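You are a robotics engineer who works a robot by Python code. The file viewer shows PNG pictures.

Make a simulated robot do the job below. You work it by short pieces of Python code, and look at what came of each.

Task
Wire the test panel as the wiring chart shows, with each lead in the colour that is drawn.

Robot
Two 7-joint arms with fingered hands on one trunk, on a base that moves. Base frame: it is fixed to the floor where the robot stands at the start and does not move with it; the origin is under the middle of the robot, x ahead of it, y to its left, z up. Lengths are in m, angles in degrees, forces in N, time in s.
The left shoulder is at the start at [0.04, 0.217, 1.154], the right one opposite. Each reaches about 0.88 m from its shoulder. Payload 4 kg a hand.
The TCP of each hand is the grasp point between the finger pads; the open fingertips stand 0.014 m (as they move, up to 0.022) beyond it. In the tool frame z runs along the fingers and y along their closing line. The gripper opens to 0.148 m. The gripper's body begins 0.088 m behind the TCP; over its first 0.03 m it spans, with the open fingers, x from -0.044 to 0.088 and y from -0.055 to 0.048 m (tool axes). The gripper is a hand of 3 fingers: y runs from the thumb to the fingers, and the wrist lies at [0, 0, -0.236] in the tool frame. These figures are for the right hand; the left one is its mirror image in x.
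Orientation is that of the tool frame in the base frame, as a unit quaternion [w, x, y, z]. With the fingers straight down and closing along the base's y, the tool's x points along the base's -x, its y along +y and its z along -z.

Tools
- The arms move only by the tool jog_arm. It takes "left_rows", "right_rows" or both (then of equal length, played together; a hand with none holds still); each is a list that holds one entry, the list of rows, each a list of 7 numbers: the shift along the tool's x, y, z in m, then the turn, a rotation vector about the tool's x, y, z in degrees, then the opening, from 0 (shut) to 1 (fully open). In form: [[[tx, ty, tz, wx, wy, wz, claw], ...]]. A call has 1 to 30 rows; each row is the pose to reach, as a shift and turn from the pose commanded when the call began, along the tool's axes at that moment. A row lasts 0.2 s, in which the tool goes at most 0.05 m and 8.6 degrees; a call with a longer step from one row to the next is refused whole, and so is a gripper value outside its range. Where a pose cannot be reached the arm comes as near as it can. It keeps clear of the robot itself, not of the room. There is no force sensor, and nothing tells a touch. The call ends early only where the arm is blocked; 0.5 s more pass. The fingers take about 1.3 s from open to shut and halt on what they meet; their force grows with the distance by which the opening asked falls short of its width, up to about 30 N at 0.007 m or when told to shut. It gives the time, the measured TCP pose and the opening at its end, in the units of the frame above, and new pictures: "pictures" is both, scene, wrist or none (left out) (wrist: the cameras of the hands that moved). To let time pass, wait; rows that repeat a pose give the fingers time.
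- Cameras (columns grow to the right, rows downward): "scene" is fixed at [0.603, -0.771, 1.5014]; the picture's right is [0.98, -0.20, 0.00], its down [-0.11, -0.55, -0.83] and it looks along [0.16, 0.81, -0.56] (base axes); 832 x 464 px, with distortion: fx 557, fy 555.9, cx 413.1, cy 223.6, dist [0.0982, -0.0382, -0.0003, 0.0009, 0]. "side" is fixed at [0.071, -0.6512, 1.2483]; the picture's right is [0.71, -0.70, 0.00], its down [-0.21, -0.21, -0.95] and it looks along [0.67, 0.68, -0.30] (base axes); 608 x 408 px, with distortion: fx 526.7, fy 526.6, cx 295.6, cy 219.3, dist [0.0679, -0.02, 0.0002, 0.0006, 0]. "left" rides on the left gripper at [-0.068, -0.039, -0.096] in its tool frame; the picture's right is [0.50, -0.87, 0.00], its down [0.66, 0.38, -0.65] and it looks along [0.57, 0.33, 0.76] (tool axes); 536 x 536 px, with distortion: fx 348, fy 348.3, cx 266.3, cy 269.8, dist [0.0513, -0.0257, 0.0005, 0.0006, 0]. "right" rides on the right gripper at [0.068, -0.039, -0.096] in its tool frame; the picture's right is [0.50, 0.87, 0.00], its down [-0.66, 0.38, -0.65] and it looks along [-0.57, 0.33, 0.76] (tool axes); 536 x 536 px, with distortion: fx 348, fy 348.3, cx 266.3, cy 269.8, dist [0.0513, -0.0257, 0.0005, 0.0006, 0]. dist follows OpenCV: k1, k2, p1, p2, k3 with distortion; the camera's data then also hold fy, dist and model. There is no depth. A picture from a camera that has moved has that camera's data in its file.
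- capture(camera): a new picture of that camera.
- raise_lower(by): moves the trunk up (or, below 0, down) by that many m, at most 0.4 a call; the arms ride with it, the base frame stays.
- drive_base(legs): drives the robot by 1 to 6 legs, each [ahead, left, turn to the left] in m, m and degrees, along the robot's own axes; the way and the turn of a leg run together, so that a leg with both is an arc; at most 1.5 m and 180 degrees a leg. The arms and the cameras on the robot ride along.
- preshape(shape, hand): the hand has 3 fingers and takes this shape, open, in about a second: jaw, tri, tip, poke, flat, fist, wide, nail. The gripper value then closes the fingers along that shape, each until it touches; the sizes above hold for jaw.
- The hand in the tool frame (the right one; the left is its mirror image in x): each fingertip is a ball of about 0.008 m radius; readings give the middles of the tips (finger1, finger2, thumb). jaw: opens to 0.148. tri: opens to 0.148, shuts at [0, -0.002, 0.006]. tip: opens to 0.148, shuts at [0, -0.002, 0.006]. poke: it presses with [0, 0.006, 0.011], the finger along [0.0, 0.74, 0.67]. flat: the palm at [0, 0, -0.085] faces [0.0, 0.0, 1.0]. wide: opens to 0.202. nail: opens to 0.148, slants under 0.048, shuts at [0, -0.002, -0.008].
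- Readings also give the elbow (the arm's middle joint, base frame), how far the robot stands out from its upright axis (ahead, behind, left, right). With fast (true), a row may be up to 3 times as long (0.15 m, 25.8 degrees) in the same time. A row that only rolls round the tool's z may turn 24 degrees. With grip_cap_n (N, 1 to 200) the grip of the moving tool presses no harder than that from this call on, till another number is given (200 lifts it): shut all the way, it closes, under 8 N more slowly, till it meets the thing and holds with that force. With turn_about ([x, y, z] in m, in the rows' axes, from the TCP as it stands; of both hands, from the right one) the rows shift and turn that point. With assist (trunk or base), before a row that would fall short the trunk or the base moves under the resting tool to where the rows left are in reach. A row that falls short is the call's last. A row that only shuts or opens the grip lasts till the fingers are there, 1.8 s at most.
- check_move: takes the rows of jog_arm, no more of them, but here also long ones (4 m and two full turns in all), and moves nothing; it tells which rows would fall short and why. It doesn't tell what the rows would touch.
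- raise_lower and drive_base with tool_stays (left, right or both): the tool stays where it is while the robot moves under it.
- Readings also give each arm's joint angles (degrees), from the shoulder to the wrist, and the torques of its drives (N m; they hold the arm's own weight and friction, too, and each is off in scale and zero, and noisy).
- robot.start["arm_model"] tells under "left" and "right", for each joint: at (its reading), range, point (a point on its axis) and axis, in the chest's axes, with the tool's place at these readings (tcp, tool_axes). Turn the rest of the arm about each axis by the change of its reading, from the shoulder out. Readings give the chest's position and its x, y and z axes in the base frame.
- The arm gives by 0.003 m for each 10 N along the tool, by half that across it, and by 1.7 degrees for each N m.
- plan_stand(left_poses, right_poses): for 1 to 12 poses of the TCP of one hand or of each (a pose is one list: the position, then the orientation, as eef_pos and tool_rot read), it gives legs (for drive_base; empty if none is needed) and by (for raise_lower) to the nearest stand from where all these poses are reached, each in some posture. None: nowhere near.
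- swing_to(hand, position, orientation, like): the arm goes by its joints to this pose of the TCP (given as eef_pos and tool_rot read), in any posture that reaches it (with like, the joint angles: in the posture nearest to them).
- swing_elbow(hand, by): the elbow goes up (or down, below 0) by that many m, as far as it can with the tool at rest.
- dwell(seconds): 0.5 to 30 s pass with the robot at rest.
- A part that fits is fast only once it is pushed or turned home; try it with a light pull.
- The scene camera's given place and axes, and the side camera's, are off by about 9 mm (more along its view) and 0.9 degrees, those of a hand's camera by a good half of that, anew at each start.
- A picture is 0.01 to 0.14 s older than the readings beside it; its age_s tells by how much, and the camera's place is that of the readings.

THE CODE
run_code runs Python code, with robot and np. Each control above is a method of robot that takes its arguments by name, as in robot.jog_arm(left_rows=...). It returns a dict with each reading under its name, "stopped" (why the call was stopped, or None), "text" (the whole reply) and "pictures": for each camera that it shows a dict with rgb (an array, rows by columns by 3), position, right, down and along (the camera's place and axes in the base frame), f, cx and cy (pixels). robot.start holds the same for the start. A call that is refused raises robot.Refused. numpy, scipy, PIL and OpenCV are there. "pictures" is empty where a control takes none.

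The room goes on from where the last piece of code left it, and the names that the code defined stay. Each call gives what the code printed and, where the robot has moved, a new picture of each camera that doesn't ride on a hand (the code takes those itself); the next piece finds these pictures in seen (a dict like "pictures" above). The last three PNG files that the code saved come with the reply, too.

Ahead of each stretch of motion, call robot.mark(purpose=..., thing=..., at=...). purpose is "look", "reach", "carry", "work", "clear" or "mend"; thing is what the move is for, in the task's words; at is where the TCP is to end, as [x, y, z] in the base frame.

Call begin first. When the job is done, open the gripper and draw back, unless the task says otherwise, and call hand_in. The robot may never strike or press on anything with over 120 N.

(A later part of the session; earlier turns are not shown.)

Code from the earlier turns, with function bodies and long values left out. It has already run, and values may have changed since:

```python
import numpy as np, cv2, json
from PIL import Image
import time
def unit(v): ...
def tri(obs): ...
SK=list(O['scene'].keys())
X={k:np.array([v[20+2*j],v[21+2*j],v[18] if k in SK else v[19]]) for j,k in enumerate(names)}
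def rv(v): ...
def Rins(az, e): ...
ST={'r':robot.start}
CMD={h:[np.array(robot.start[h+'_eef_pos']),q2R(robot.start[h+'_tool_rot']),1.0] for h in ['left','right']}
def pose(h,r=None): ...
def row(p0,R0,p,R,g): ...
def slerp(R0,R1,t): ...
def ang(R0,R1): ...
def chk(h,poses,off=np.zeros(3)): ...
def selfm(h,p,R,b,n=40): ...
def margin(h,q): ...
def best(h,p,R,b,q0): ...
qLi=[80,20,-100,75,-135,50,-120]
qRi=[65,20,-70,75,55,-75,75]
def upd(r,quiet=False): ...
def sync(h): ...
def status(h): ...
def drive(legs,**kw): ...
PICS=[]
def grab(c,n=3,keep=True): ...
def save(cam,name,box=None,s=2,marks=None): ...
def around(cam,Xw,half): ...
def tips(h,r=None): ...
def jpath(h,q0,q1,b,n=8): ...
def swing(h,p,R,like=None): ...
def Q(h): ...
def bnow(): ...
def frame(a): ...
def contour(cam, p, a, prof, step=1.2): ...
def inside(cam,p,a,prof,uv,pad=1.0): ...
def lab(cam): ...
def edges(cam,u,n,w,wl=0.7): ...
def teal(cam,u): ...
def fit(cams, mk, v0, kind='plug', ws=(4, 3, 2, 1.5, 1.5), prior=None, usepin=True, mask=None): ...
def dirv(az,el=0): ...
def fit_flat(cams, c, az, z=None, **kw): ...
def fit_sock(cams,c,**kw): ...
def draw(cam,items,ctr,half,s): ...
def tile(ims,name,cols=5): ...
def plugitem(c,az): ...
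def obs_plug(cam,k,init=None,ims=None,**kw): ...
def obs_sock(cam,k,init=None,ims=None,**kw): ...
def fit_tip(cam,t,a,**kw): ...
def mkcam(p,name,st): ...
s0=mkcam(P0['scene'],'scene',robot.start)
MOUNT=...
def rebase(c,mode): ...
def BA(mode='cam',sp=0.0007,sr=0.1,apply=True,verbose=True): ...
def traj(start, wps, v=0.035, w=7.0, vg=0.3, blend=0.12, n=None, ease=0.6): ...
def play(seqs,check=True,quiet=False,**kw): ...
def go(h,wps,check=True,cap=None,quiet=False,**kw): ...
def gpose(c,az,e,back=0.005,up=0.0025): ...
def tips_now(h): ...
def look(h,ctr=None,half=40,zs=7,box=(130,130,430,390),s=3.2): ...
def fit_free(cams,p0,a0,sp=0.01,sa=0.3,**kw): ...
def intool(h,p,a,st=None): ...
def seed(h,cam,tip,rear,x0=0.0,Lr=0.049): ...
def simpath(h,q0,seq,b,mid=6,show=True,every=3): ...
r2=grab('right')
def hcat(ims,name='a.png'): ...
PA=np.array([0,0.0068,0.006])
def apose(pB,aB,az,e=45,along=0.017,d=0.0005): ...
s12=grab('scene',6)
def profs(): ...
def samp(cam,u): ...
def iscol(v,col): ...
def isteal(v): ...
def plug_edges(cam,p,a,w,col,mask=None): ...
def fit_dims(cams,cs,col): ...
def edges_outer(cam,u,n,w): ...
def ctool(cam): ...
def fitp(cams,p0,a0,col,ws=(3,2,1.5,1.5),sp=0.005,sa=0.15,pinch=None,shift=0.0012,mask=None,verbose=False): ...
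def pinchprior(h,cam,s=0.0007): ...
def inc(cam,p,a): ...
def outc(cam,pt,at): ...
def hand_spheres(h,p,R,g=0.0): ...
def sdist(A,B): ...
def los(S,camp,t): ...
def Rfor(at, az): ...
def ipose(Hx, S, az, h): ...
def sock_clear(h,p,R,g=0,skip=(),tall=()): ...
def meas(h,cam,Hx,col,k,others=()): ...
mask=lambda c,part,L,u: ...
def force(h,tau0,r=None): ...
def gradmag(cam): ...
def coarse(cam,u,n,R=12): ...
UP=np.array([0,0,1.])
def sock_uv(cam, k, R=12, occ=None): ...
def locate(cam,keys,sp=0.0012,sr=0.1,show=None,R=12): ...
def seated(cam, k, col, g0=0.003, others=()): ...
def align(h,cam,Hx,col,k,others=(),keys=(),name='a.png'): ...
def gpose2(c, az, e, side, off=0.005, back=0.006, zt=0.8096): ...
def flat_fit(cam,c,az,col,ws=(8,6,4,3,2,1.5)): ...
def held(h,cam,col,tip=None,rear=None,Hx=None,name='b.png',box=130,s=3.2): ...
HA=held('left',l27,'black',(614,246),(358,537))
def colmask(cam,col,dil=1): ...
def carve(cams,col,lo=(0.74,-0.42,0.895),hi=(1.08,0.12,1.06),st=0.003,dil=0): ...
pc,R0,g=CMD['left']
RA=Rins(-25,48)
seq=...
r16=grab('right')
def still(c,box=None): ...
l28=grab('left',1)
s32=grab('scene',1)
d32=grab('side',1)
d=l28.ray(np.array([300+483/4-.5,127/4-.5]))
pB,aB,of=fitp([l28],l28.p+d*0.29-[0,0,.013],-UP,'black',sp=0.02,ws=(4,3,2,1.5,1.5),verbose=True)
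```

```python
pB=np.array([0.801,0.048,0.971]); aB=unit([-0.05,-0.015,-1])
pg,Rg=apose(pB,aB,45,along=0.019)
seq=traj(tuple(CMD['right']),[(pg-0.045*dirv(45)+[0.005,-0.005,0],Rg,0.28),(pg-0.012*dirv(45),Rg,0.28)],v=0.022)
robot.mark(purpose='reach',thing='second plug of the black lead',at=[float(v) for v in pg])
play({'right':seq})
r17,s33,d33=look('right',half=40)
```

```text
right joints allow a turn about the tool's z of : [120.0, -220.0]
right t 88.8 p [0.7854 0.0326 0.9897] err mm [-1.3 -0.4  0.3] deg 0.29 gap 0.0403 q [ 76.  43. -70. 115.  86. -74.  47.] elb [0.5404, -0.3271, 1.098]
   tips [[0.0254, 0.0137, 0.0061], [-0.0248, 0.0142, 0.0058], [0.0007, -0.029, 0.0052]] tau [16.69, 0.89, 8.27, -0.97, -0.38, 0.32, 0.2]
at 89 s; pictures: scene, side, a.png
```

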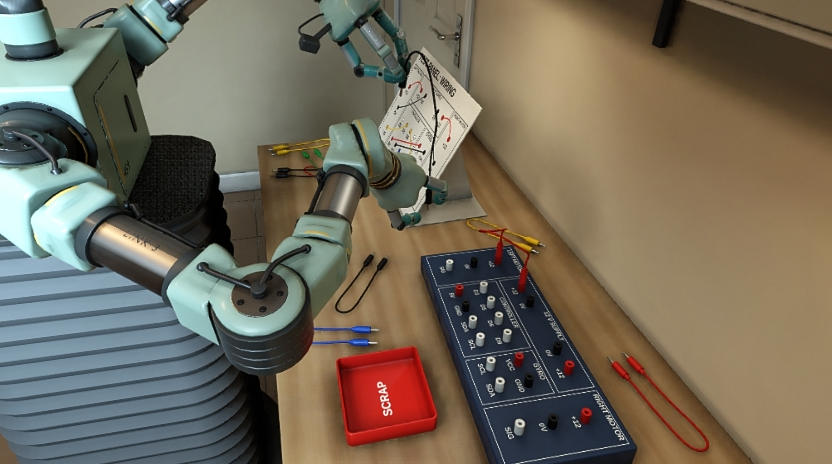

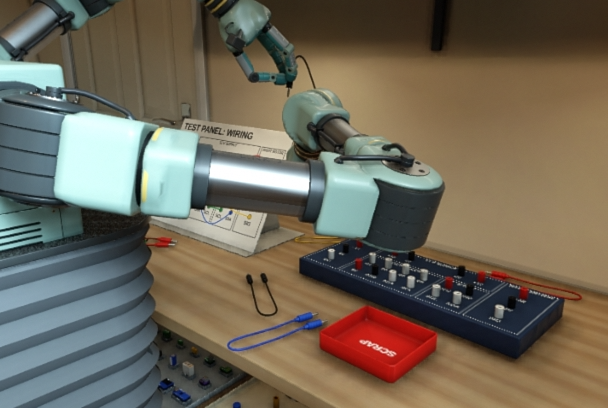

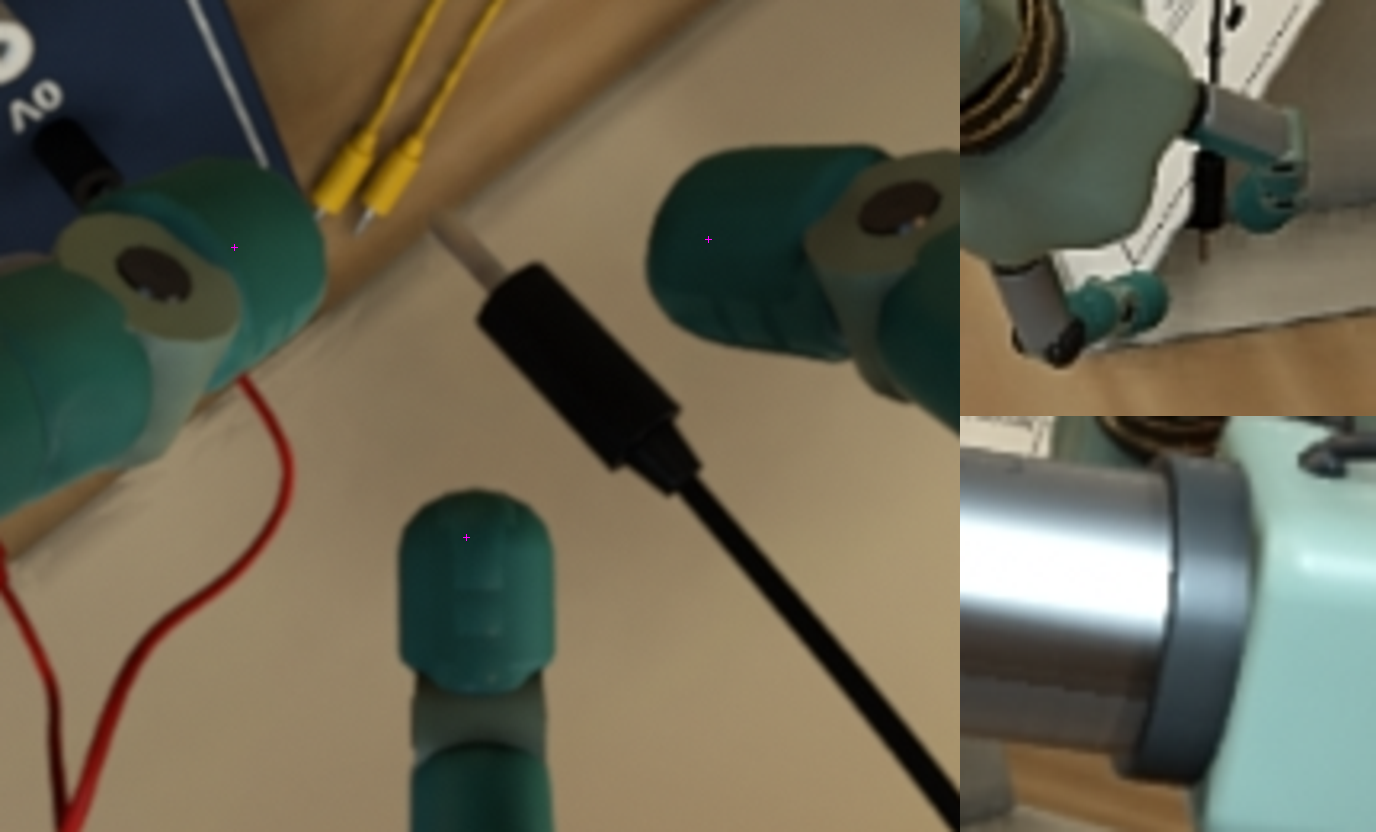

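```python
lib=r'''
def catch_fit(h,cam,others,pB,aB,col):
    p,a,of=fitp([cam],pB,aB,col,ws=(12,9,6,4,3,2),sp=0.004)
    p,a,of=fitp([cam]+list(others),p,a,col,ws=(3,2,2,1.5,1.5),sp=0.006,shift=0.001,verbose=True)
    print('plug',p,a.round(3),'in hand',(inc(cam,p,a)[0]*1e3).round(1))
    hcat([draw(cam,[('plug',p,a)],p-a*.006,70,3)]+[draw(c,[('plug',p+o,a)],p,21 if c.name not in MOUNT else 35,10 if c.name not in MOUNT else 6) for c,o in zip(others,of[1:])],'b.png')
    return p,a
def catch(h,cam,p,a,along=0.019,d=0.0,cap=16):
    pc,Rc,g=CMD[h]; t,R=ctool(cam); fw=unit(Rc[:,2]*[1,1,0])
    dv=(p-a*along-d*fw)-(t+R@PA); print('move',(dv*1e3).round(1)); n=max(2,int(np.ceil(np.linalg.norm(dv)/0.005)))
    rows=[(pc+dv*(i+1)/n,Rc,g-(g-0.2)*(i+1)/n) for i in range(n)]+[(pc+dv,Rc,x) for x in (0.15,0.09,0.04,0.02,0.02)]
    play({h:rows},check=False,grip_cap_n=cap)
'''
exec(lib); open('lib22.py','w').write(lib)
p,a=catch_fit('right',r17,[l28,s33],pB,aB,'black')
```

```text
n [98, 117, 45] sd mm [0.64 0.2  0.28] deg [0.5 0.2] nuis [-0.    0.   -0.69  0.19  0.84 -0.36 -1.16 -0.8  -0.17]
plug [0.8016 0.0482 0.9717] [-0.053 -0.018 -0.998] in hand [ 0.7  2.8 28.6]
at 89 s; pictures: b.png
```

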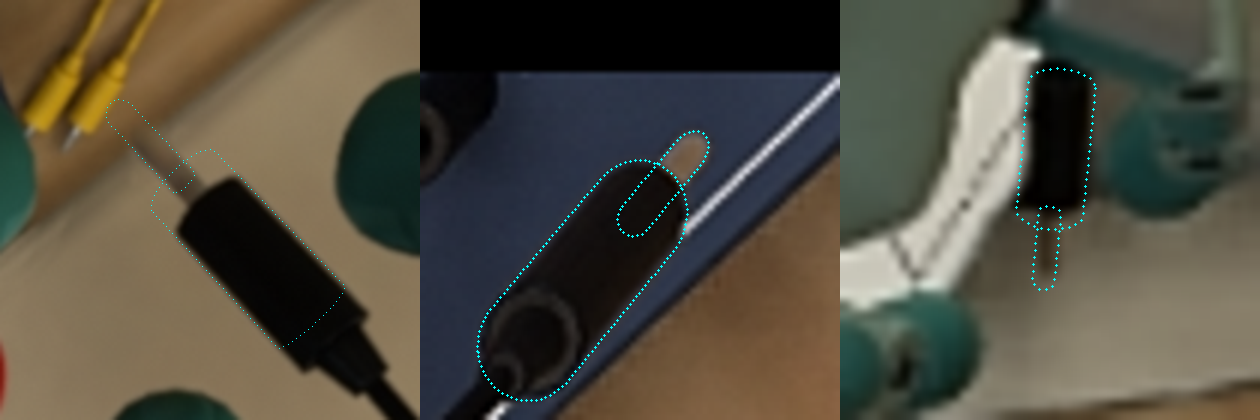

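```python
lib=r'''
def coarse_plug(cam,p,a,col,R=25):
    Pf=profs(); u,v=cam.proj(p-a*.015); sc=cam.fx/np.linalg.norm(cam.p-p); h=int(sc*0.024)+4; x0,y0=int(u)-h,int(v)-h
    gy,gx=np.mgrid[y0:y0+2*h,x0:x0+2*h]; uv=np.c_[gx.ravel(),gy.ravel()].astype(float)
    ins=(inside(cam,p,a,Pf['body'],uv,0)|inside(cam,p,a,Pf['rel'],uv,0)).reshape(2*h,2*h); k=max(2,int(sc*.002))
    T=ins.astype(np.float32)-(cv2.dilate(ins.astype(np.uint8),np.ones((2*k+1,2*k+1),np.uint8))&~ins)*np.float32(1)
    Lb=lab(cam); M=np.where(iscol(Lb,col),1,np.where(isteal(Lb),0,-1)).astype(np.float32); pad=h*2+R+50; M=np.pad(M,pad)
    sub=M[y0-R+pad:y0+2*h+R+pad,x0-R+pad:x0+2*h+R+pad]; Cc=cv2.matchTemplate(sub,T,cv2.TM_CCORR); iy,ix=np.unravel_index(Cc.argmax(),Cc.shape)
    c=p-a*.013; d=cam.ray(cam.proj(c)+[ix-R,iy-R]); return p+(cam.p+d*np.linalg.norm(c-cam.p)-c)
def catch_fit(h,cam,others,pB,aB,col):
    p=coarse_plug(cam,pB,aB,col,30); ob=[(cam,cam.proj(p-aB*.013))]
    for c in others:
        q=coarse_plug(c,pB,aB,col,5); ob.append((c,c.proj(q-aB*.013)))
    if others:
        c3=tri(ob); d=cam.ray(ob[0][1]); p=cam.p+d*((c3-cam.p)@d)+aB*.013
    p,a,of=fitp([cam]+list(others),p,aB,col,ws=(4,3,2,2,1.5,1.5),sp=0.006,shift=0.001,verbose=True)
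    print('plug',p,a.round(3),'in hand',(inc(cam,p,a)[0]*1e3).round(1))
    hcat([draw(cam,[('plug',p,a)],p-a*.006,70,3)]+[draw(c,[('plug',p+o,a)],p,21 if c.name not in MOUNT else 35,10 if c.name not in MOUNT else 6) for c,o in zip(others,of[1:])],'b.png')
    return p,a
'''
exec(lib); open('lib23.py','w').write(lib)
p,a=catch_fit('right',r17,[l28,s33],pB,aB,'black')
```

```text
n [156, 118, 45] sd mm [0.53 0.16 0.18] deg [0.5 0.2] nuis [ 0.    0.   -0.74  2.35 -1.68 -0.4  -1.09  0.98 -0.16]
plug [0.8017 0.0482 0.9767] [-0.044 -0.015 -0.999] in hand [ 0.7  6.4 25.1]
at 89 s; pictures: b.png
```

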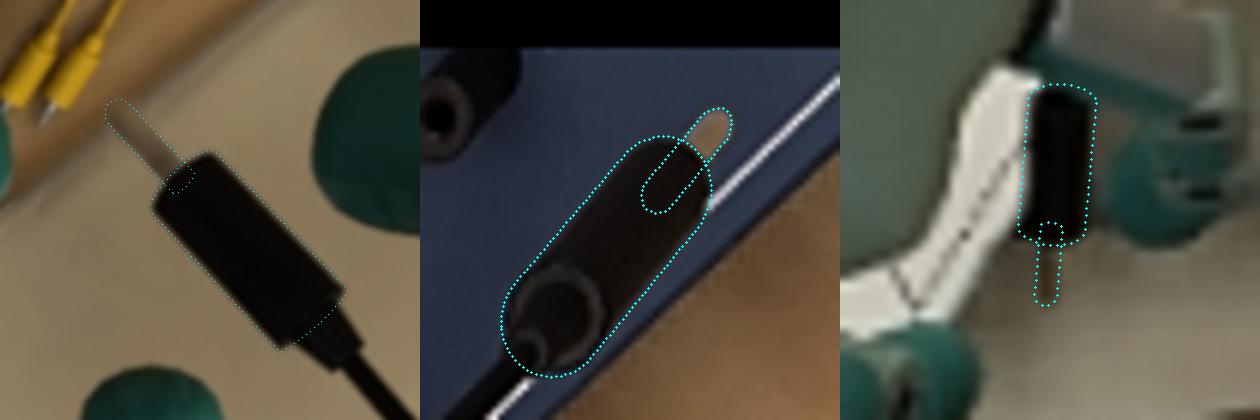

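```python
_s=open('lib14.py').read(); _s=_s[_s.index('def fitp'):_s.index('def pinchprior')].replace("r.append([v[7+3*i]/0.3])","r.append([(v[7+3*i]+{'right':.5,'left':.25}.get(c.name,.1))/(0.5 if c.name=='right' else 0.3)])"); exec(_s); open('lib24.py','w').write(_s)
catch('right',r17,p,a)
r18,s34,d34=look('right',half=40)
```

```text
move [ 9.7 10.2  5.2]
right joints allow a turn about the tool's z of : [120.0, -220.0]
right t 91.6 p [0.7964 0.0419 0.9944] err mm [-0.  -1.4 -0.2] deg 0.29 gap 0.0193 q [ 77.  41. -70. 112.  86. -74.  47.] elb [0.5473, -0.3128, 1.0957]
   tips [[0.0105, 0.003, 0.0032], [-0.0111, 0.003, 0.0026], [-0.0001, -0.0089, 0.001]] tau [17.46, 0.84, 8.77, -1.14, -0.31, 0.33, 0.03]
at 92 s; pictures: scene, side, a.png
```

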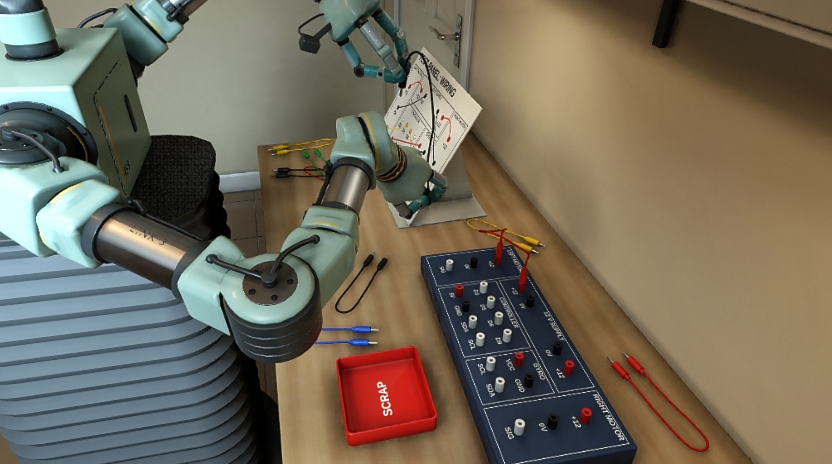

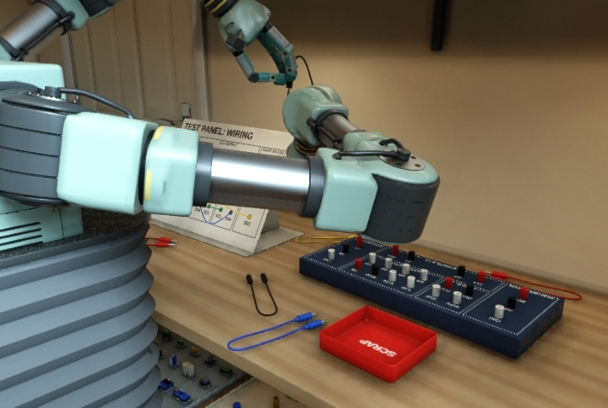

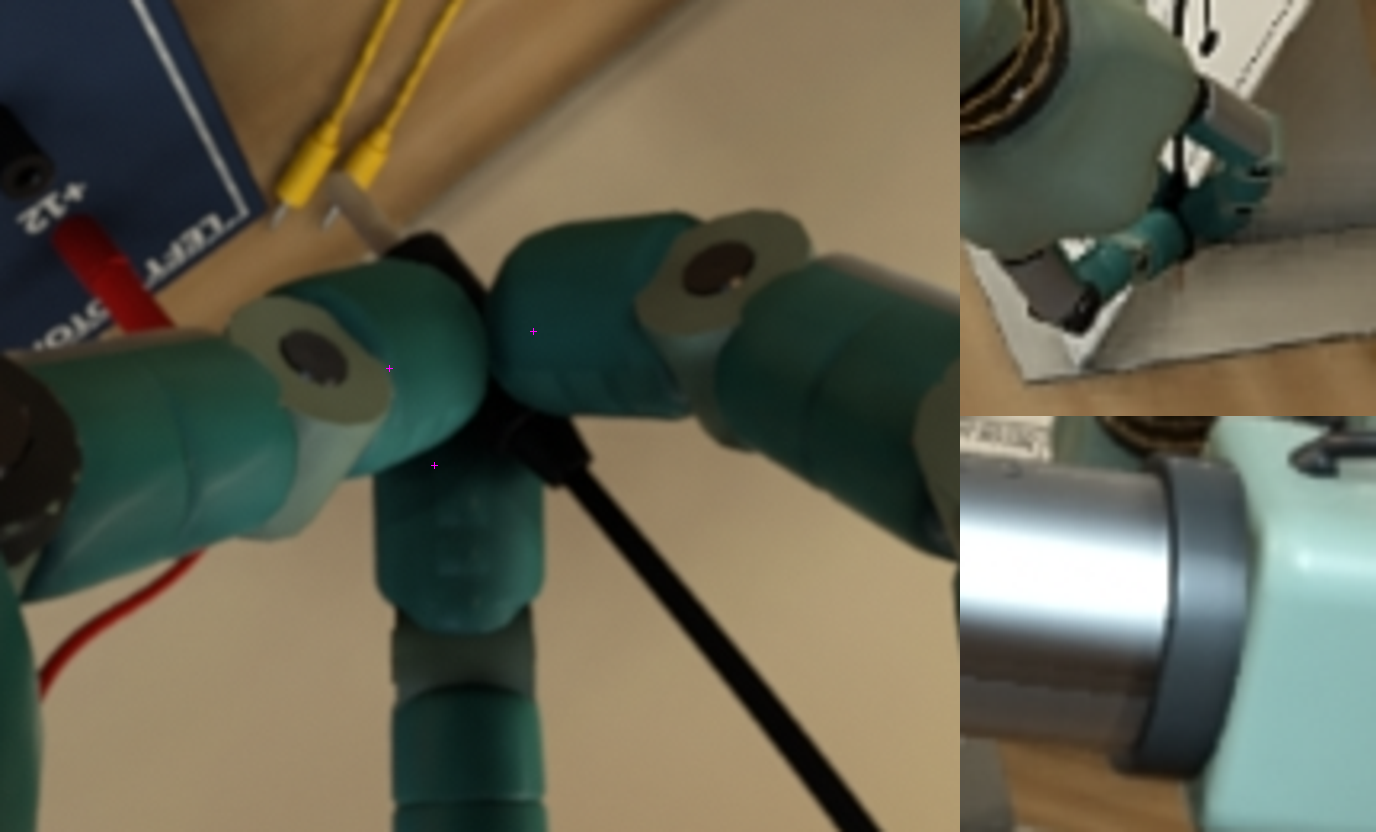

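```python
l29=grab('left'); HA=held('left',l29,'black',Hx=HA,name='a.png'); HB=held('right',r18,'black',(335,176),(573,472))
for az in [-15,-25,-35,-45]:
    p,R=ipose(HA,X['L0V'],az,-0.016); print(az,sock_clear('left',p,R,0.15,['L0V'],['L12','SL12']),best('left',p,R,bnow(),qLi))
pL,RL=ipose(HA,X['L0V'],-33,0.014); pr=np.array([0.91,-0.115,1.04]); Rr=Rfor(HB[1],45)
sl=traj(tuple(CMD['left']),[(pL+[-0.01,0.01,.08],RL,0),(pL,RL,0)],n=16,ease=0.9); sr=traj(tuple(CMD['right']),[(pr+[-.05,.04,0],Rr,0.02),(pr,Rr,0.02)],n=11,ease=0.8); sr+=[sr[-1]]*5
def pairinfo(sl,sr):
    N=max(len(sl),len(sr)); sl=list(sl)+[sl[-1]]*(N-len(sl)); sr=list(sr)+[sr[-1]]*(N-len(sr))
    print('hand gap',round(min(sdist(hand_spheres('left',*a),hand_spheres('right',*b)) for a,b in zip(sl,sr)),3),'span',[round(float(np.linalg.norm(a[0]-b[0])),2) for a,b in zip(sl,sr)][::2])
pairinfo(sl,sr); print(los(hand_spheres('right',pr,Rr),s12.p,X['L0V']+[0,0,.01]))
```

```text
world [0.7554 0.0599 1.1882] [-0.164  0.037 -0.986] | in hand [ -0.3 -10.7  18.3] [-0.034 -0.783  0.622] theta 52 pinch above shoulder 19.9 axis beyond tips 5.0
world [0.8015 0.0489 0.9739] [-0.076  0.032 -0.997] | in hand [ 0.7 -9.1 19.9] [ 0.073 -0.729  0.681] theta 47 pinch above shoulder 20.5 axis beyond tips 4.2
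-15 ([(-0.0006, 'LSIG'), (0.0277, 'L12')], 0.0086) (np.float64(3.9584398387709996), array([  93.29  ,   -0.9498, -121.7367,   81.3021, -160.0416,   60.6459,  -96.8099]))
-25 ([(0.0076, 'LSIG'), (0.0247, 'L12')], 0.0086) (np.float64(3.064631526991974), array([  89.1399,    5.623 , -114.6734,   82.8524, -160.9354,   53.053 , -108.3243]))
-35 ([(0.0136, 'LSIG'), (0.0218, 'L12')], 0.0086) (np.float64(9.397748180550963), array([  85.9793,   10.2823, -109.3505,   81.9871, -154.6023,   42.8469, -121.9777]))
-45 ([(0.0192, 'L12'), (0.0194, 'LSIG')], 0.0086) (np.float64(24.43469971939004), array([  87.9116,   11.7275, -112.8335,   78.6928, -139.5653,   27.6882, -132.801 ]))
hand gap 0.066 span [0.21, 0.19, 0.15, 0.14, 0.15, 0.16, 0.18, 0.19]
0.036712181908016214
at 92 s; pictures: a.png, b.png
```

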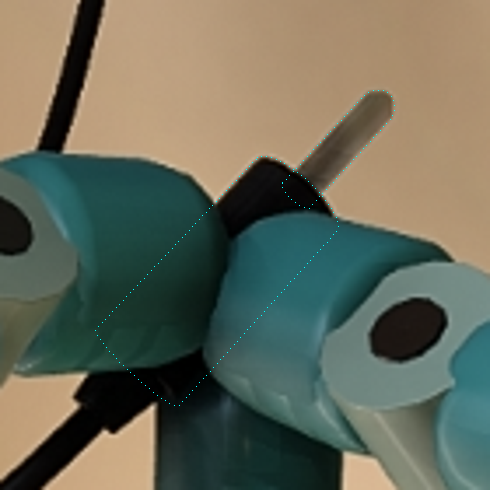

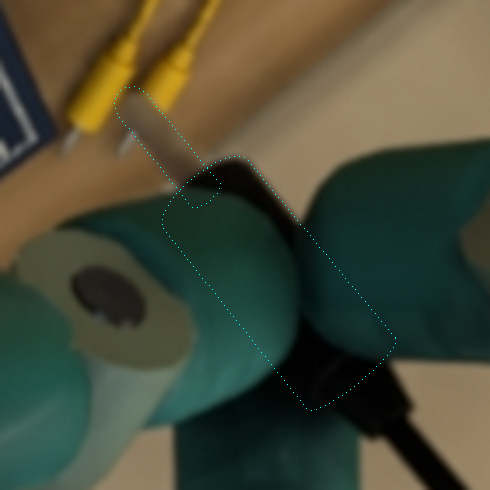

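```python
pL,RL=ipose(HA,X['L0V'],-38,0.014)
sl=traj(tuple(CMD['left']),[(pL+[-0.01,0.01,.08],RL,0),(pL,RL,0)],n=16,ease=0.9)
robot.mark(purpose='carry',thing='black lead to left motor 0V',at=[float(v) for v in pL])
play({'left':sl,'right':sr})
l30=grab('left'); s35=grab('scene'); d35=grab('side'); save(l30,'b.png',s=1.5,marks=[X[k] for k in SK])
p,a,HA2=align('left',l30,HA,'black','L0V',(s35,d35))
```

```text
left joints allow a turn about the tool's z of : [100.0, -350.0]
right joints allow a turn about the tool's z of : [210.0, -170.0]
left t 95.5 p [0.8831 0.0258 0.9081] err mm [ 1.7 -0.5 -1.5] deg 0.23 gap 0.0196 q [  85.   13. -101.   85. -150.   46. -135.] elb [0.6203, 0.3898, 1.1217]
   tips [[-0.0091, 0.0019, 0.0024], [0.0094, 0.0018, 0.0016], [0.0004, -0.0062, 0.0003]] tau [12.93, -1.02, 8.59, 0.0, -0.58, -0.43, 0.16]
right t 95.5 p [ 0.9094 -0.1151  1.0392] err mm [-0.6 -0.1 -0.8] deg 0.25 gap 0.0185 q [ 79.  45. -61.  78. 111. -75.  -2.] elb [0.5347, -0.3386, 1.1187]
   tips [[0.0105, 0.003, 0.0032], [-0.0107, 0.0035, 0.0036], [0.0002, -0.0088, 0.0023]] tau [18.98, 1.47, 8.87, -0.56, 0.13, 0.44, -0.02]
locate [-1.3  0.1  0.2] [-0.   -0.02 -0.  ] res [-0.1  0. ]
own  tip [ 1.7  0.5 13.2] axis [ 0.017  0.003 -1.   ]
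  n [95, 29, 17] sd mm [0.36 0.05 0.13] deg [0.8 0.1] nuis [-0.    0.   -0.33 -0.19 -0.04 -0.22 -0.05  0.04 -0.11]
all  tip [ 1.3  0.5 13.4] axis [ 0.021  0.002 -1.   ]
in hand [ -0.2 -10.6  18.2] [-0.021 -0.774  0.633] theta 51 moved [ 0.1  0.1 -0. ] turned 1.1
at 95 s; pictures: scene, side, b.png, a.png
```

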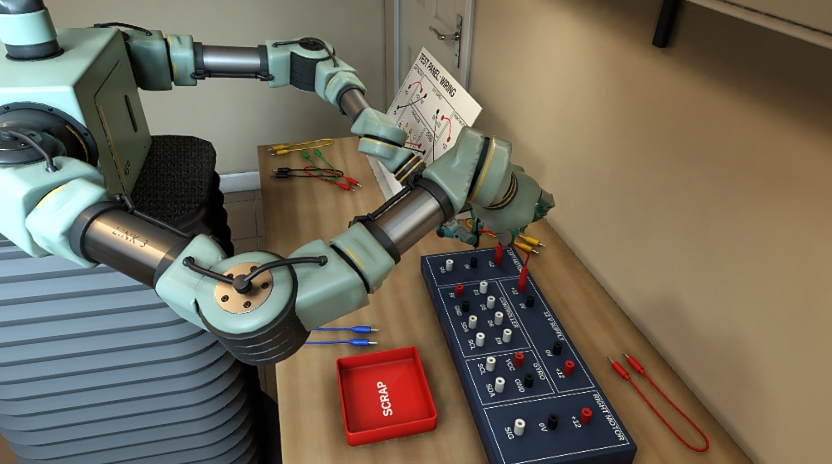

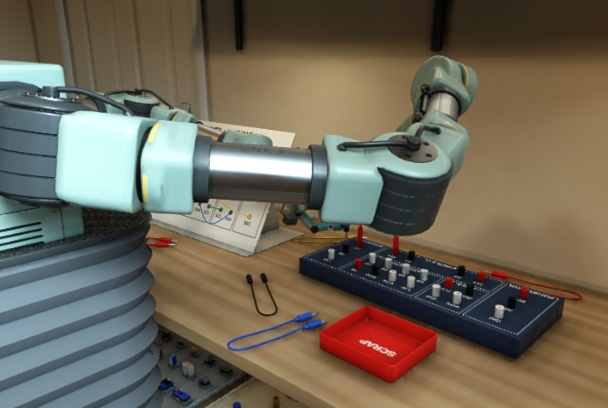

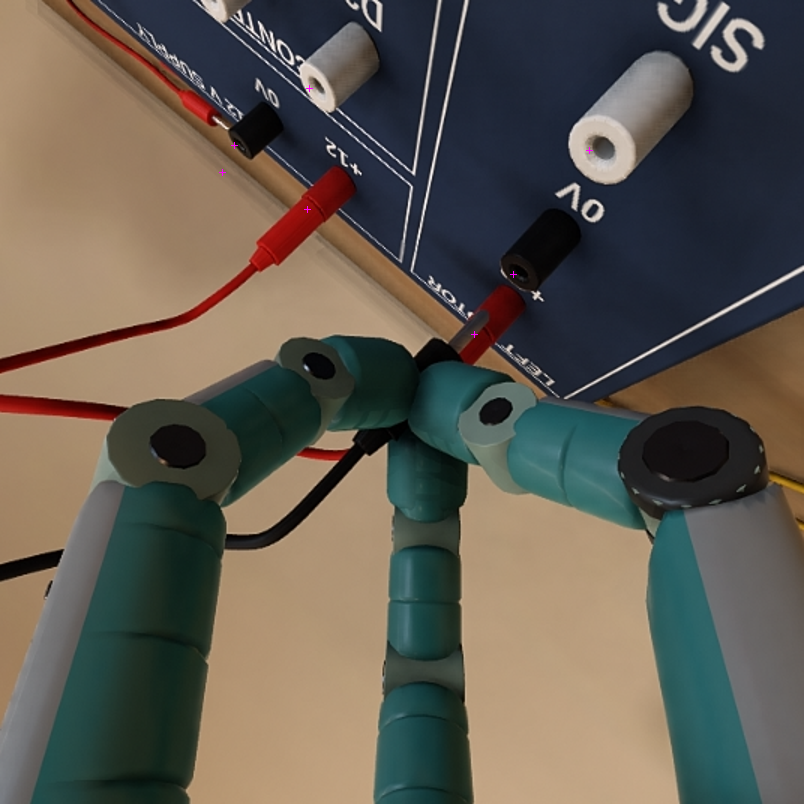

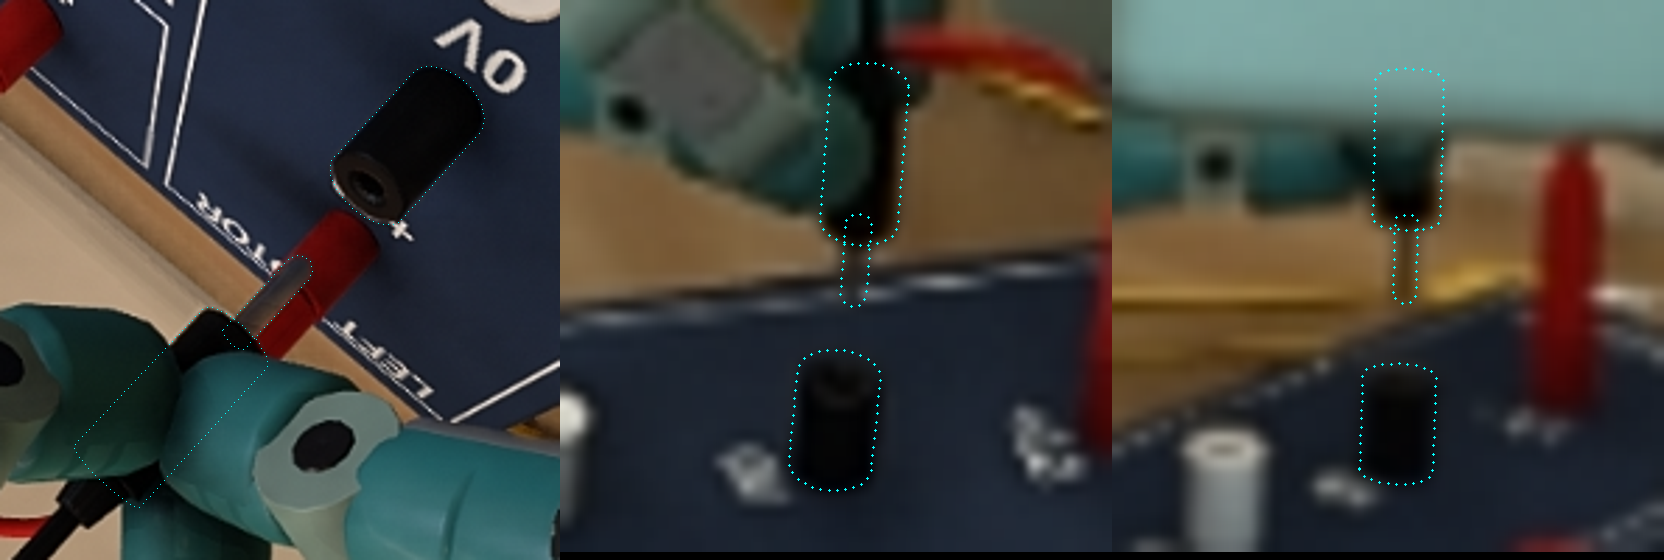

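```python
lib=r'''
TAU={}
def enter(h,k,p,a,depth=0.013,back=0.0012,tilt=True,cap=None,g=None):
    pc,Rc,g0=CMD[h]; g=g0 if g is None else g; TAU[h]=np.array(ST['r'][h+'_joint torques']); tip=p+.016*a
    Rn=Rc; cam=[c for c in PICS if c.name==h][-1]; t,R=ctool(cam); lever=tip-t
    if tilt and a[2]>-0.9997:
        M=rv(np.cross(a,-UP)); Rn=M@Rc; tip=t+M@lever
    err=pose(h)[0]-pc; pTop=pc+(X[k]-tip)+0.4*err*[1,1,0]; bk=-unit(Rc[:,2]*[1,1,0]); h0=tip[2]-X[k][2]
    zs=[z for z in (0.016,0.009) if z<h0-0.002]+[0.0045,0.0015]+list(-np.linspace(0.0015,depth,int(np.ceil(depth/0.003))))
    rows=[]
    for i,z in enumerate(zs):
        f=min(1,(i+1)/2); q=pTop+[0,0,z]+bk*back*max(0,-z)/depth; q[:2]=pc[:2]+(q[:2]-pc[:2])*f; rows.append((q,slerp(Rc,Rn,f),g if z<-0.004 else g0))
    play({h:rows},check=False,**({} if cap is None else dict(grip_cap_n=cap))); print('force',force(h,TAU[h]).round(1)); return pTop
def depth_now(h,cam,Hx,col,k):
    locate(cam,[k]); S=X[k]; p0,a0=outc(cam,*Hx)
    mask=lambda c,part,L,u:((~inside(c,S,UP,profs()['sock'],u,0.5)) if part=='pin' else np.ones(len(u),bool))
    p,a,of=fitp([cam],p0,a0,col,pinch=pinchprior(h,cam),mask=mask,ws=(6,4,3,2,1.5),sa=0.04); Hn=inc(cam,p,a)
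    print('shoulder-sock',((p-S)*1e3).round(1),'axis',a.round(3),'slid',((Hn[0]-Hx[0])*1e3).round(1)); return p,a,Hn
def ledge(h,cam,k,gap):
    # let go a little, go up to the plug's top cone and pinch there
    pc,Rc,g=CMD[h]; pm=pose(h)[0]; t,R=ctool(cam); pt=pm+(X[k]+[0,0,gap+0.030]-(t+R@np.array([0,0.0052,0.0055]))); print('shift',((pt-pm)*1e3).round(1))
    play({h:[(0.5*(pc+pm),Rc,0.07),(pm+[0,0,.003],Rc,0.13),(0.4*pm+0.6*pt,Rc,0.14),(pt,Rc,0.12),(pt,Rc,0.06),(pt,Rc,0.01),(pt,Rc,0.0)]},check=False,grip_cap_n=200)
def press(h,dz,back,g=None,side=np.zeros(3),**kw):
    pc,Rc,g0=CMD[h]; bk=-unit(Rc[:,2]*[1,1,0]); n=max(2,int(np.ceil(dz/0.0035)))
    play({h:[(pc+(bk*back+side)*min(1,1.15*(i+1)/n)-[0,0,dz*(i+1)/n],Rc,g0 if g is None else g) for i in range(n)]},check=False,**kw); print('force',force(h,TAU[h]).round(1))
'''
exec(lib); open('lib25.py','w').write(lib)
robot.mark(purpose='work',thing='plug the black lead into left motor 0V',at=[float(v) for v in CMD['left'][0]-[0,0,.029]])
pTop=enter('left','L0V',p,a,depth=0.014)
l31,s36,d36=look('left',half=30); p,a,Hn=depth_now('left',l31,HA2,'black','L0V')
```

```text
left joints allow a turn about the tool's z of : [90.0, -340.0]
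left t 97.5 p [0.8804 0.0267 0.8844] err mm [0.6 0.3 2.2] deg 0.29 gap 0.0195 q [  82.   13. -102.   83. -153.   45. -134.] elb [0.6166, 0.3885, 1.1029]
   tips [[-0.0102, 0.0036, 0.0018], [0.0094, 0.0018, 0.0016], [0.0, -0.0061, 0.0]] tau [10.73, -0.12, 6.13, 0.09, 0.05, -0.03, 0.15]
force [ 1.8 -1.3  3.5]
locate [-1.1  0.7  0.2] [-0.01 -0.01 -0.  ] res [-0.1  0.1]
shoulder-sock [0.8 0.1 6.9] axis [ 0.047 -0.013 -0.999] slid [-0.   0.8  0.4]
at 97 s; pictures: scene, side, a.png
```

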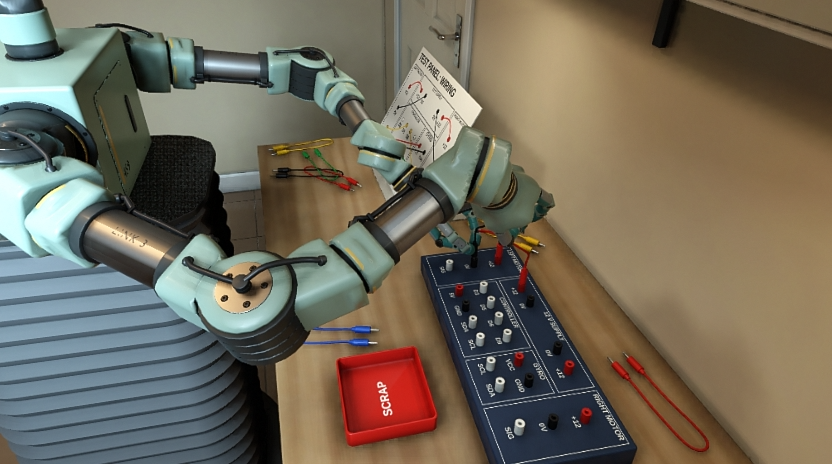

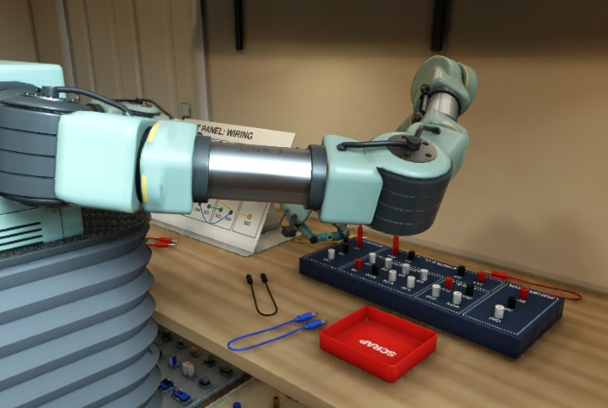

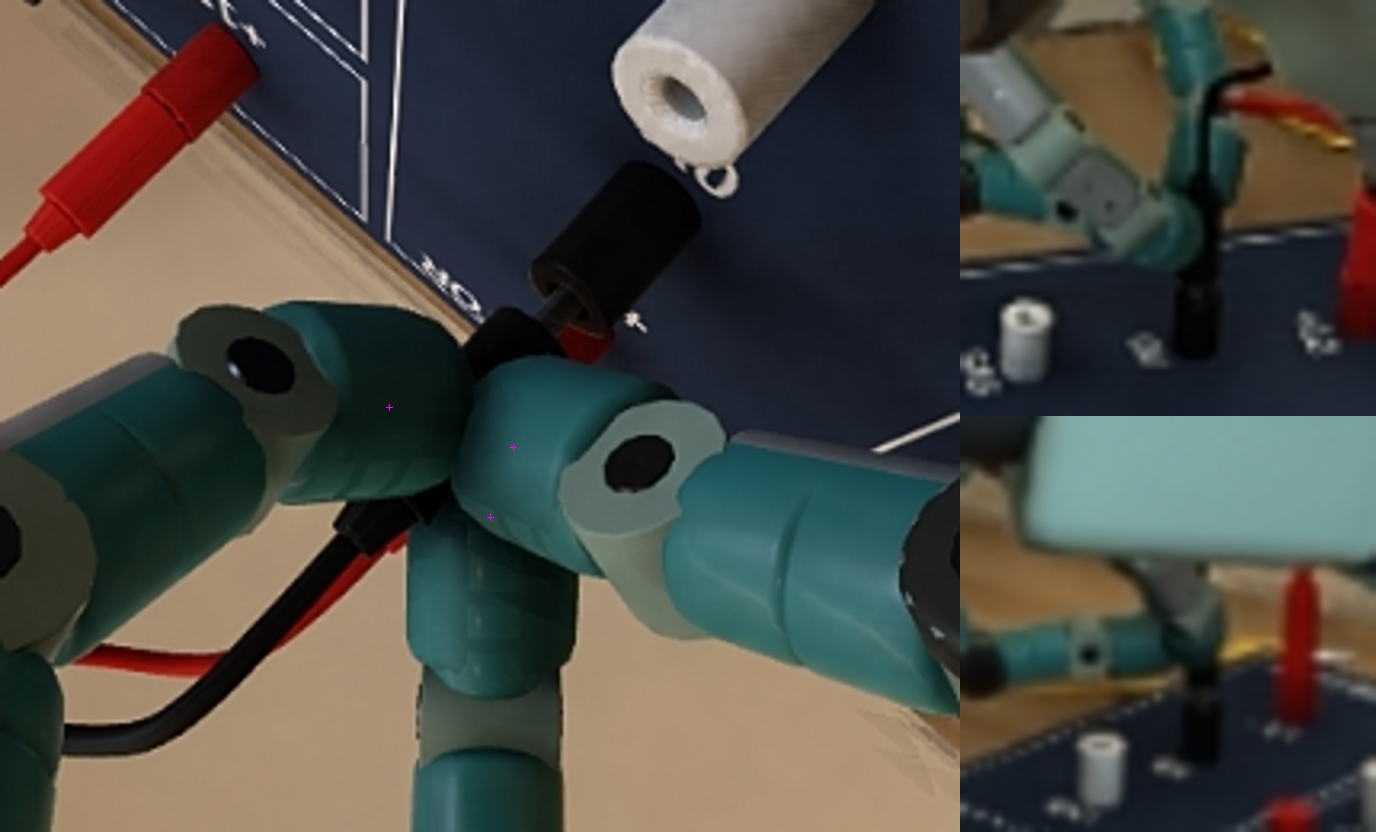

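```python
press('left',0.017,0.0022,grip_cap_n=200)
l32,s37,d37=look('left',half=30); p,a,Hn=depth_now('left',l32,Hn,'black','L0V')
```

```text
left joints allow a turn about the tool's z of : [90.0, -340.0]
left t 98.9 p [0.8797 0.026  0.8745] err mm [ 1.6 -1.7  9.3] deg 1.3 gap 0.0187 q [  81.   13. -101.   83. -155.   44. -133.] elb [0.6153, 0.3885, 1.0929]
   tips [[-0.01, 0.0049, 0.0019], [0.0104, 0.0029, 0.0026], [0.0, -0.0016, -0.0028]] tau [5.51, -0.13, -0.69, 0.76, 2.13, 0.89, 0.14]
force [ 9.  -4.2 12.5]
locate [ 1.  -2.2 -0.1] [ 0.02  0.01 -0.  ] res [ 0.1 -0.1]
shoulder-sock [-2.4  0.4 -4. ] axis [ 0.007 -0.013 -1.   ] slid [-1.2  0.5 -2. ]
at 99 s; pictures: scene, side, a.png
```

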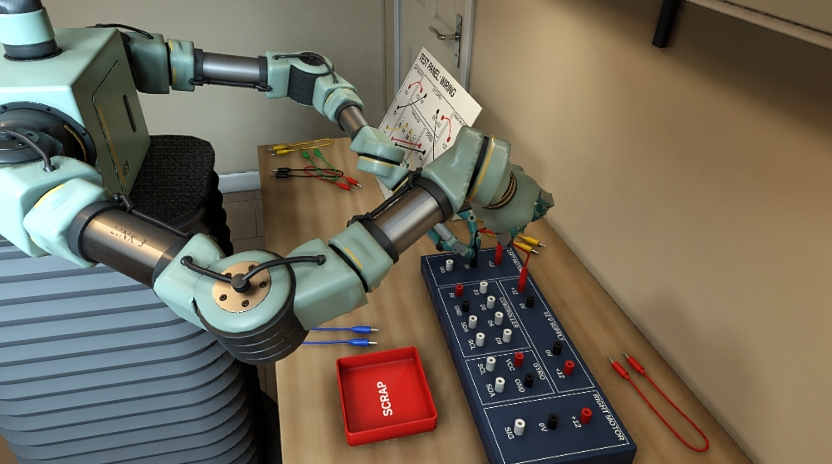

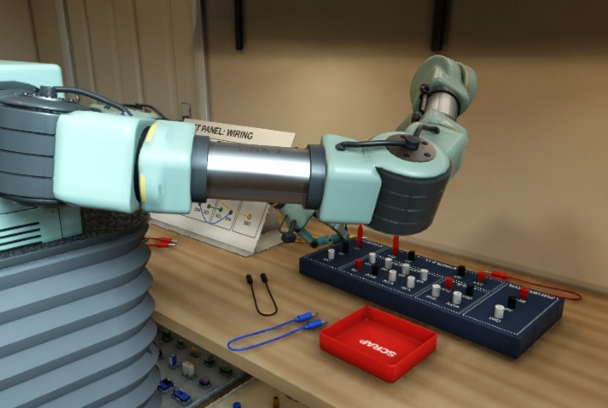

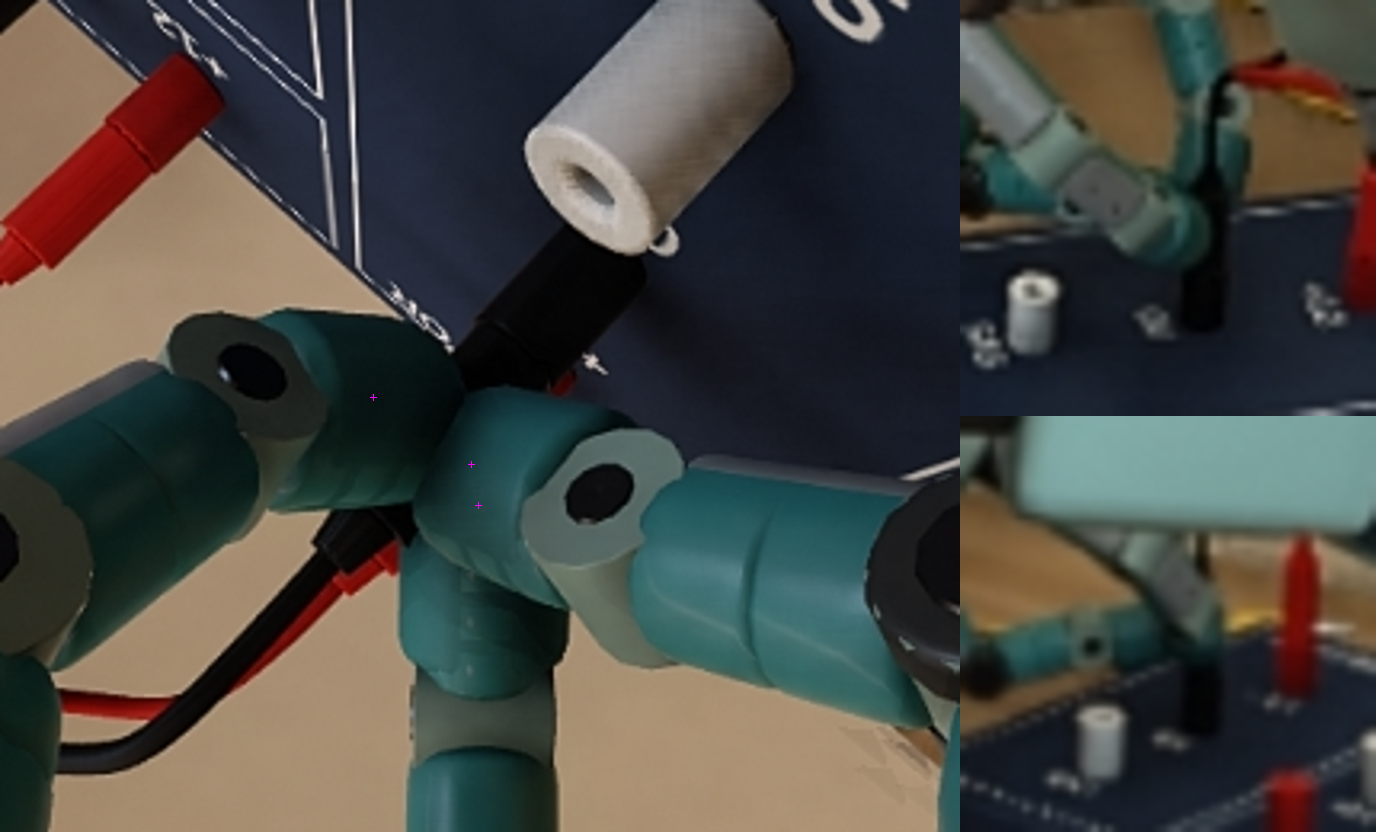

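```python
r19=grab('right'); HB=held('right',r19,'black',Hx=HB)
def sock_clear(h,p,R,g=0,skip=(),tall=()):
    S=hand_spheres(h,p,R,g); F=S[6:].reshape(3,6,4); S=np.vstack([S[:6]]+[F[:,:-1].reshape(-1,4)*(1-t)+F[:,1:].reshape(-1,4)*t for t in (0,.33,.66,1)]); out=[]
    for k in SK:
        if k in skip: continue
        d=9
        for r,top in ([(0.0065,0.026),(0.004,0.033)] if k in tall else [(0.0065,0)]):
            dr=np.maximum(np.hypot(*(S[:,:2]-X[k][:2]).T)-r,0); dz=np.maximum(S[:,2]-X[k][2]-top,0); d=min(d,(np.hypot(dr,dz)-S[:,3]).min())
        out.append((round(float(d),4),k))
    return sorted(out)[:2],round(float((S[:,2]-S[:,3]).min()-0.8417),4)
DONE=['L12','SL12','L0V']
for az in [0,10,20,30,45]:
    p,R=ipose(HB,X['SL0V'],az,-0.019); print(az,sock_clear('right',p,R,0.02,['SL0V'],DONE),sock_clear('right',p+[0,0,.005],R,0.15,['SL0V'],DONE),round(los(hand_spheres('right',p,R)[:6],s12.p,X['SL0V']+[0,0,.01]),3),best('right',p,R,bnow(),qRi)[0])
print(r2.onz(np.array([95,435.]),0.8),r2.onz(np.array([400,2.]),0.8),s0.onz(np.array([752,463.]),0.8))
```

```text
world [ 0.9163 -0.1089  1.0186] [ 0.086  0.012 -0.996] | in hand [ 0.1 -8.  20.7] [ 0.019 -0.685  0.728] theta 43 pinch above shoulder 21.1 axis beyond tips 3.4
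0 ([(0.003, 'D5'), (0.0036, 'SL12')], 0.0152) ([(0.0003, 'SL12'), (0.0045, 'D5')], 0.0138) 0.036 54.35573548619327
10 ([(0.0066, 'SL12'), (0.0074, 'D6')], 0.0152) ([(0.0025, 'SL12'), (0.0092, 'D6')], 0.0138) 0.025 57.14716589202592
20 ([(0.0031, 'D6'), (0.0096, 'SL12')], 0.0152) ([(0.0051, 'D6'), (0.0052, 'SL12')], 0.0138) 0.013 58.84342548170281
30 ([(0.0034, 'D6'), (0.013, 'SL12')], 0.0152) ([(0.0054, 'D6'), (0.0078, 'SL12')], 0.0138) 0.0 58.934983543100074
45 ([(0.0128, 'D6'), (0.0174, 'D9')], 0.0152) ([(0.0119, 'SL12'), (0.0143, 'D6')], 0.0138) -0.02 54.32873564327311
[ 1.1992 -0.9839  0.8   ] [1.123  0.0666 0.8   ] [ 1.1551 -0.4045  0.8   ]
at 99 s; pictures: b.png
```

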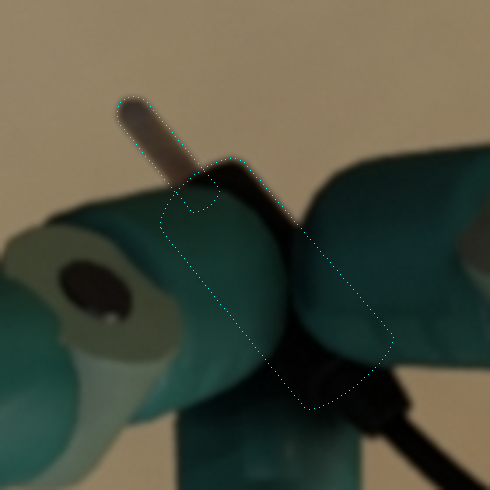

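```python
lib=r'''
def release_rows(h,gopen=0.2):
    pc,Rc,g=CMD[h]; pm=pose(h)[0]; bk=-unit(Rc[:,2]*[1,1,0])
    return [(0.5*(pc+pm),Rc,0.05),(pm+[0,0,.002],Rc,0.12),(pm+[0,0,.006]+bk*.003,Rc,gopen-0.03),(pm+[0,0,.011]+bk*.012,Rc,gopen)],bk
'''
exec(lib); open('lib26.py','w').write(lib)
sl,bk=release_rows('left'); Rc=sl[-1][1]
sl+=traj(sl[-1],[(sl[-1][0]+bk*.035+[0,0,.03],Rc,0.24),(np.array([0.78,0.12,1.02]),Rins(-45,47),0.28)],v=0.03,ease=0.4)
pR,RR=ipose(HB,X['SL0V'],43,0.014)
sr=[tuple(CMD['right'])]*4+traj(tuple(CMD['right']),[(pR+[0,-0.005,.06],RR,0.02),(pR,RR,0.02)],n=10,ease=0.9)
pairinfo(sl,sr)
robot.mark(purpose='carry',thing='black lead to supply 0V',at=[float(v) for v in pR])
play({'left':sl,'right':sr})
r20=grab('right'); s38=grab('scene'); d38=grab('side'); save(r20,'b.png',s=1.5,marks=[X[k] for k in SK])
p,a,HB2=align('right',r20,HB,'black','SL0V',(s38,d38))
```

```text
hand gap 0.153 span [0.22, 0.22, 0.22, 0.22, 0.25, 0.29, 0.3]
left joints allow a turn about the tool's z of : [80.0, -360.0]
right joints allow a turn about the tool's z of : [210.0, -160.0]
left t 102.4 p [0.7793 0.122  1.0192] err mm [-0.7  2.  -0.8] deg 0.14 gap 0.0395 q [ 104.   31. -102.  112. -126.   56. -147.] elb [0.5785, 0.5013, 1.2287]
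   tips [[-0.026, 0.0148, 0.0066], [0.0245, 0.0135, 0.0062], [0.0004, -0.0286, 0.006]] tau [11.33, -1.13, 8.82, -1.04, -0.47, -0.43, 0.1]
right t 102.4 p [ 0.9467 -0.1067  0.91  ] err mm [ 0.9 -0.7 -0.4] deg 0.14 gap 0.0153 q [ 71.  37. -63.  64. 104. -65.  -9.] elb [0.5576, -0.2936, 1.0691]
   tips [[0.0111, 0.0011, 0.0029], [-0.0108, 0.0027, 0.0044], [0.0002, -0.0073, 0.0009]] tau [19.83, 2.67, 7.93, 0.69, 0.21, 0.45, 0.1]
locate [ 0.9 -1.9 -0.2] [0.02 0.01 0.01] res [ 0.1 -0.1]
own  tip [ 1.   1.7 12.4] axis [ 0.042  0.04  -0.998]
  n [90, 7, 18] sd mm [0.61 0.14 0.31] deg [0.8 0.2] nuis [-0.    0.   -0.54 -0.03 -0.01 -0.11  0.08 -0.03 -0.08]
all  tip [ 1.1  1.7 12.4] axis [ 0.041  0.04  -0.998]
in hand [ 0.1 -7.8 22.2] [ 0.02  -0.645  0.764] theta 40 moved [0.  0.2 1.5] turned 3.1
at 102 s; pictures: scene, side, b.png, a.png
```

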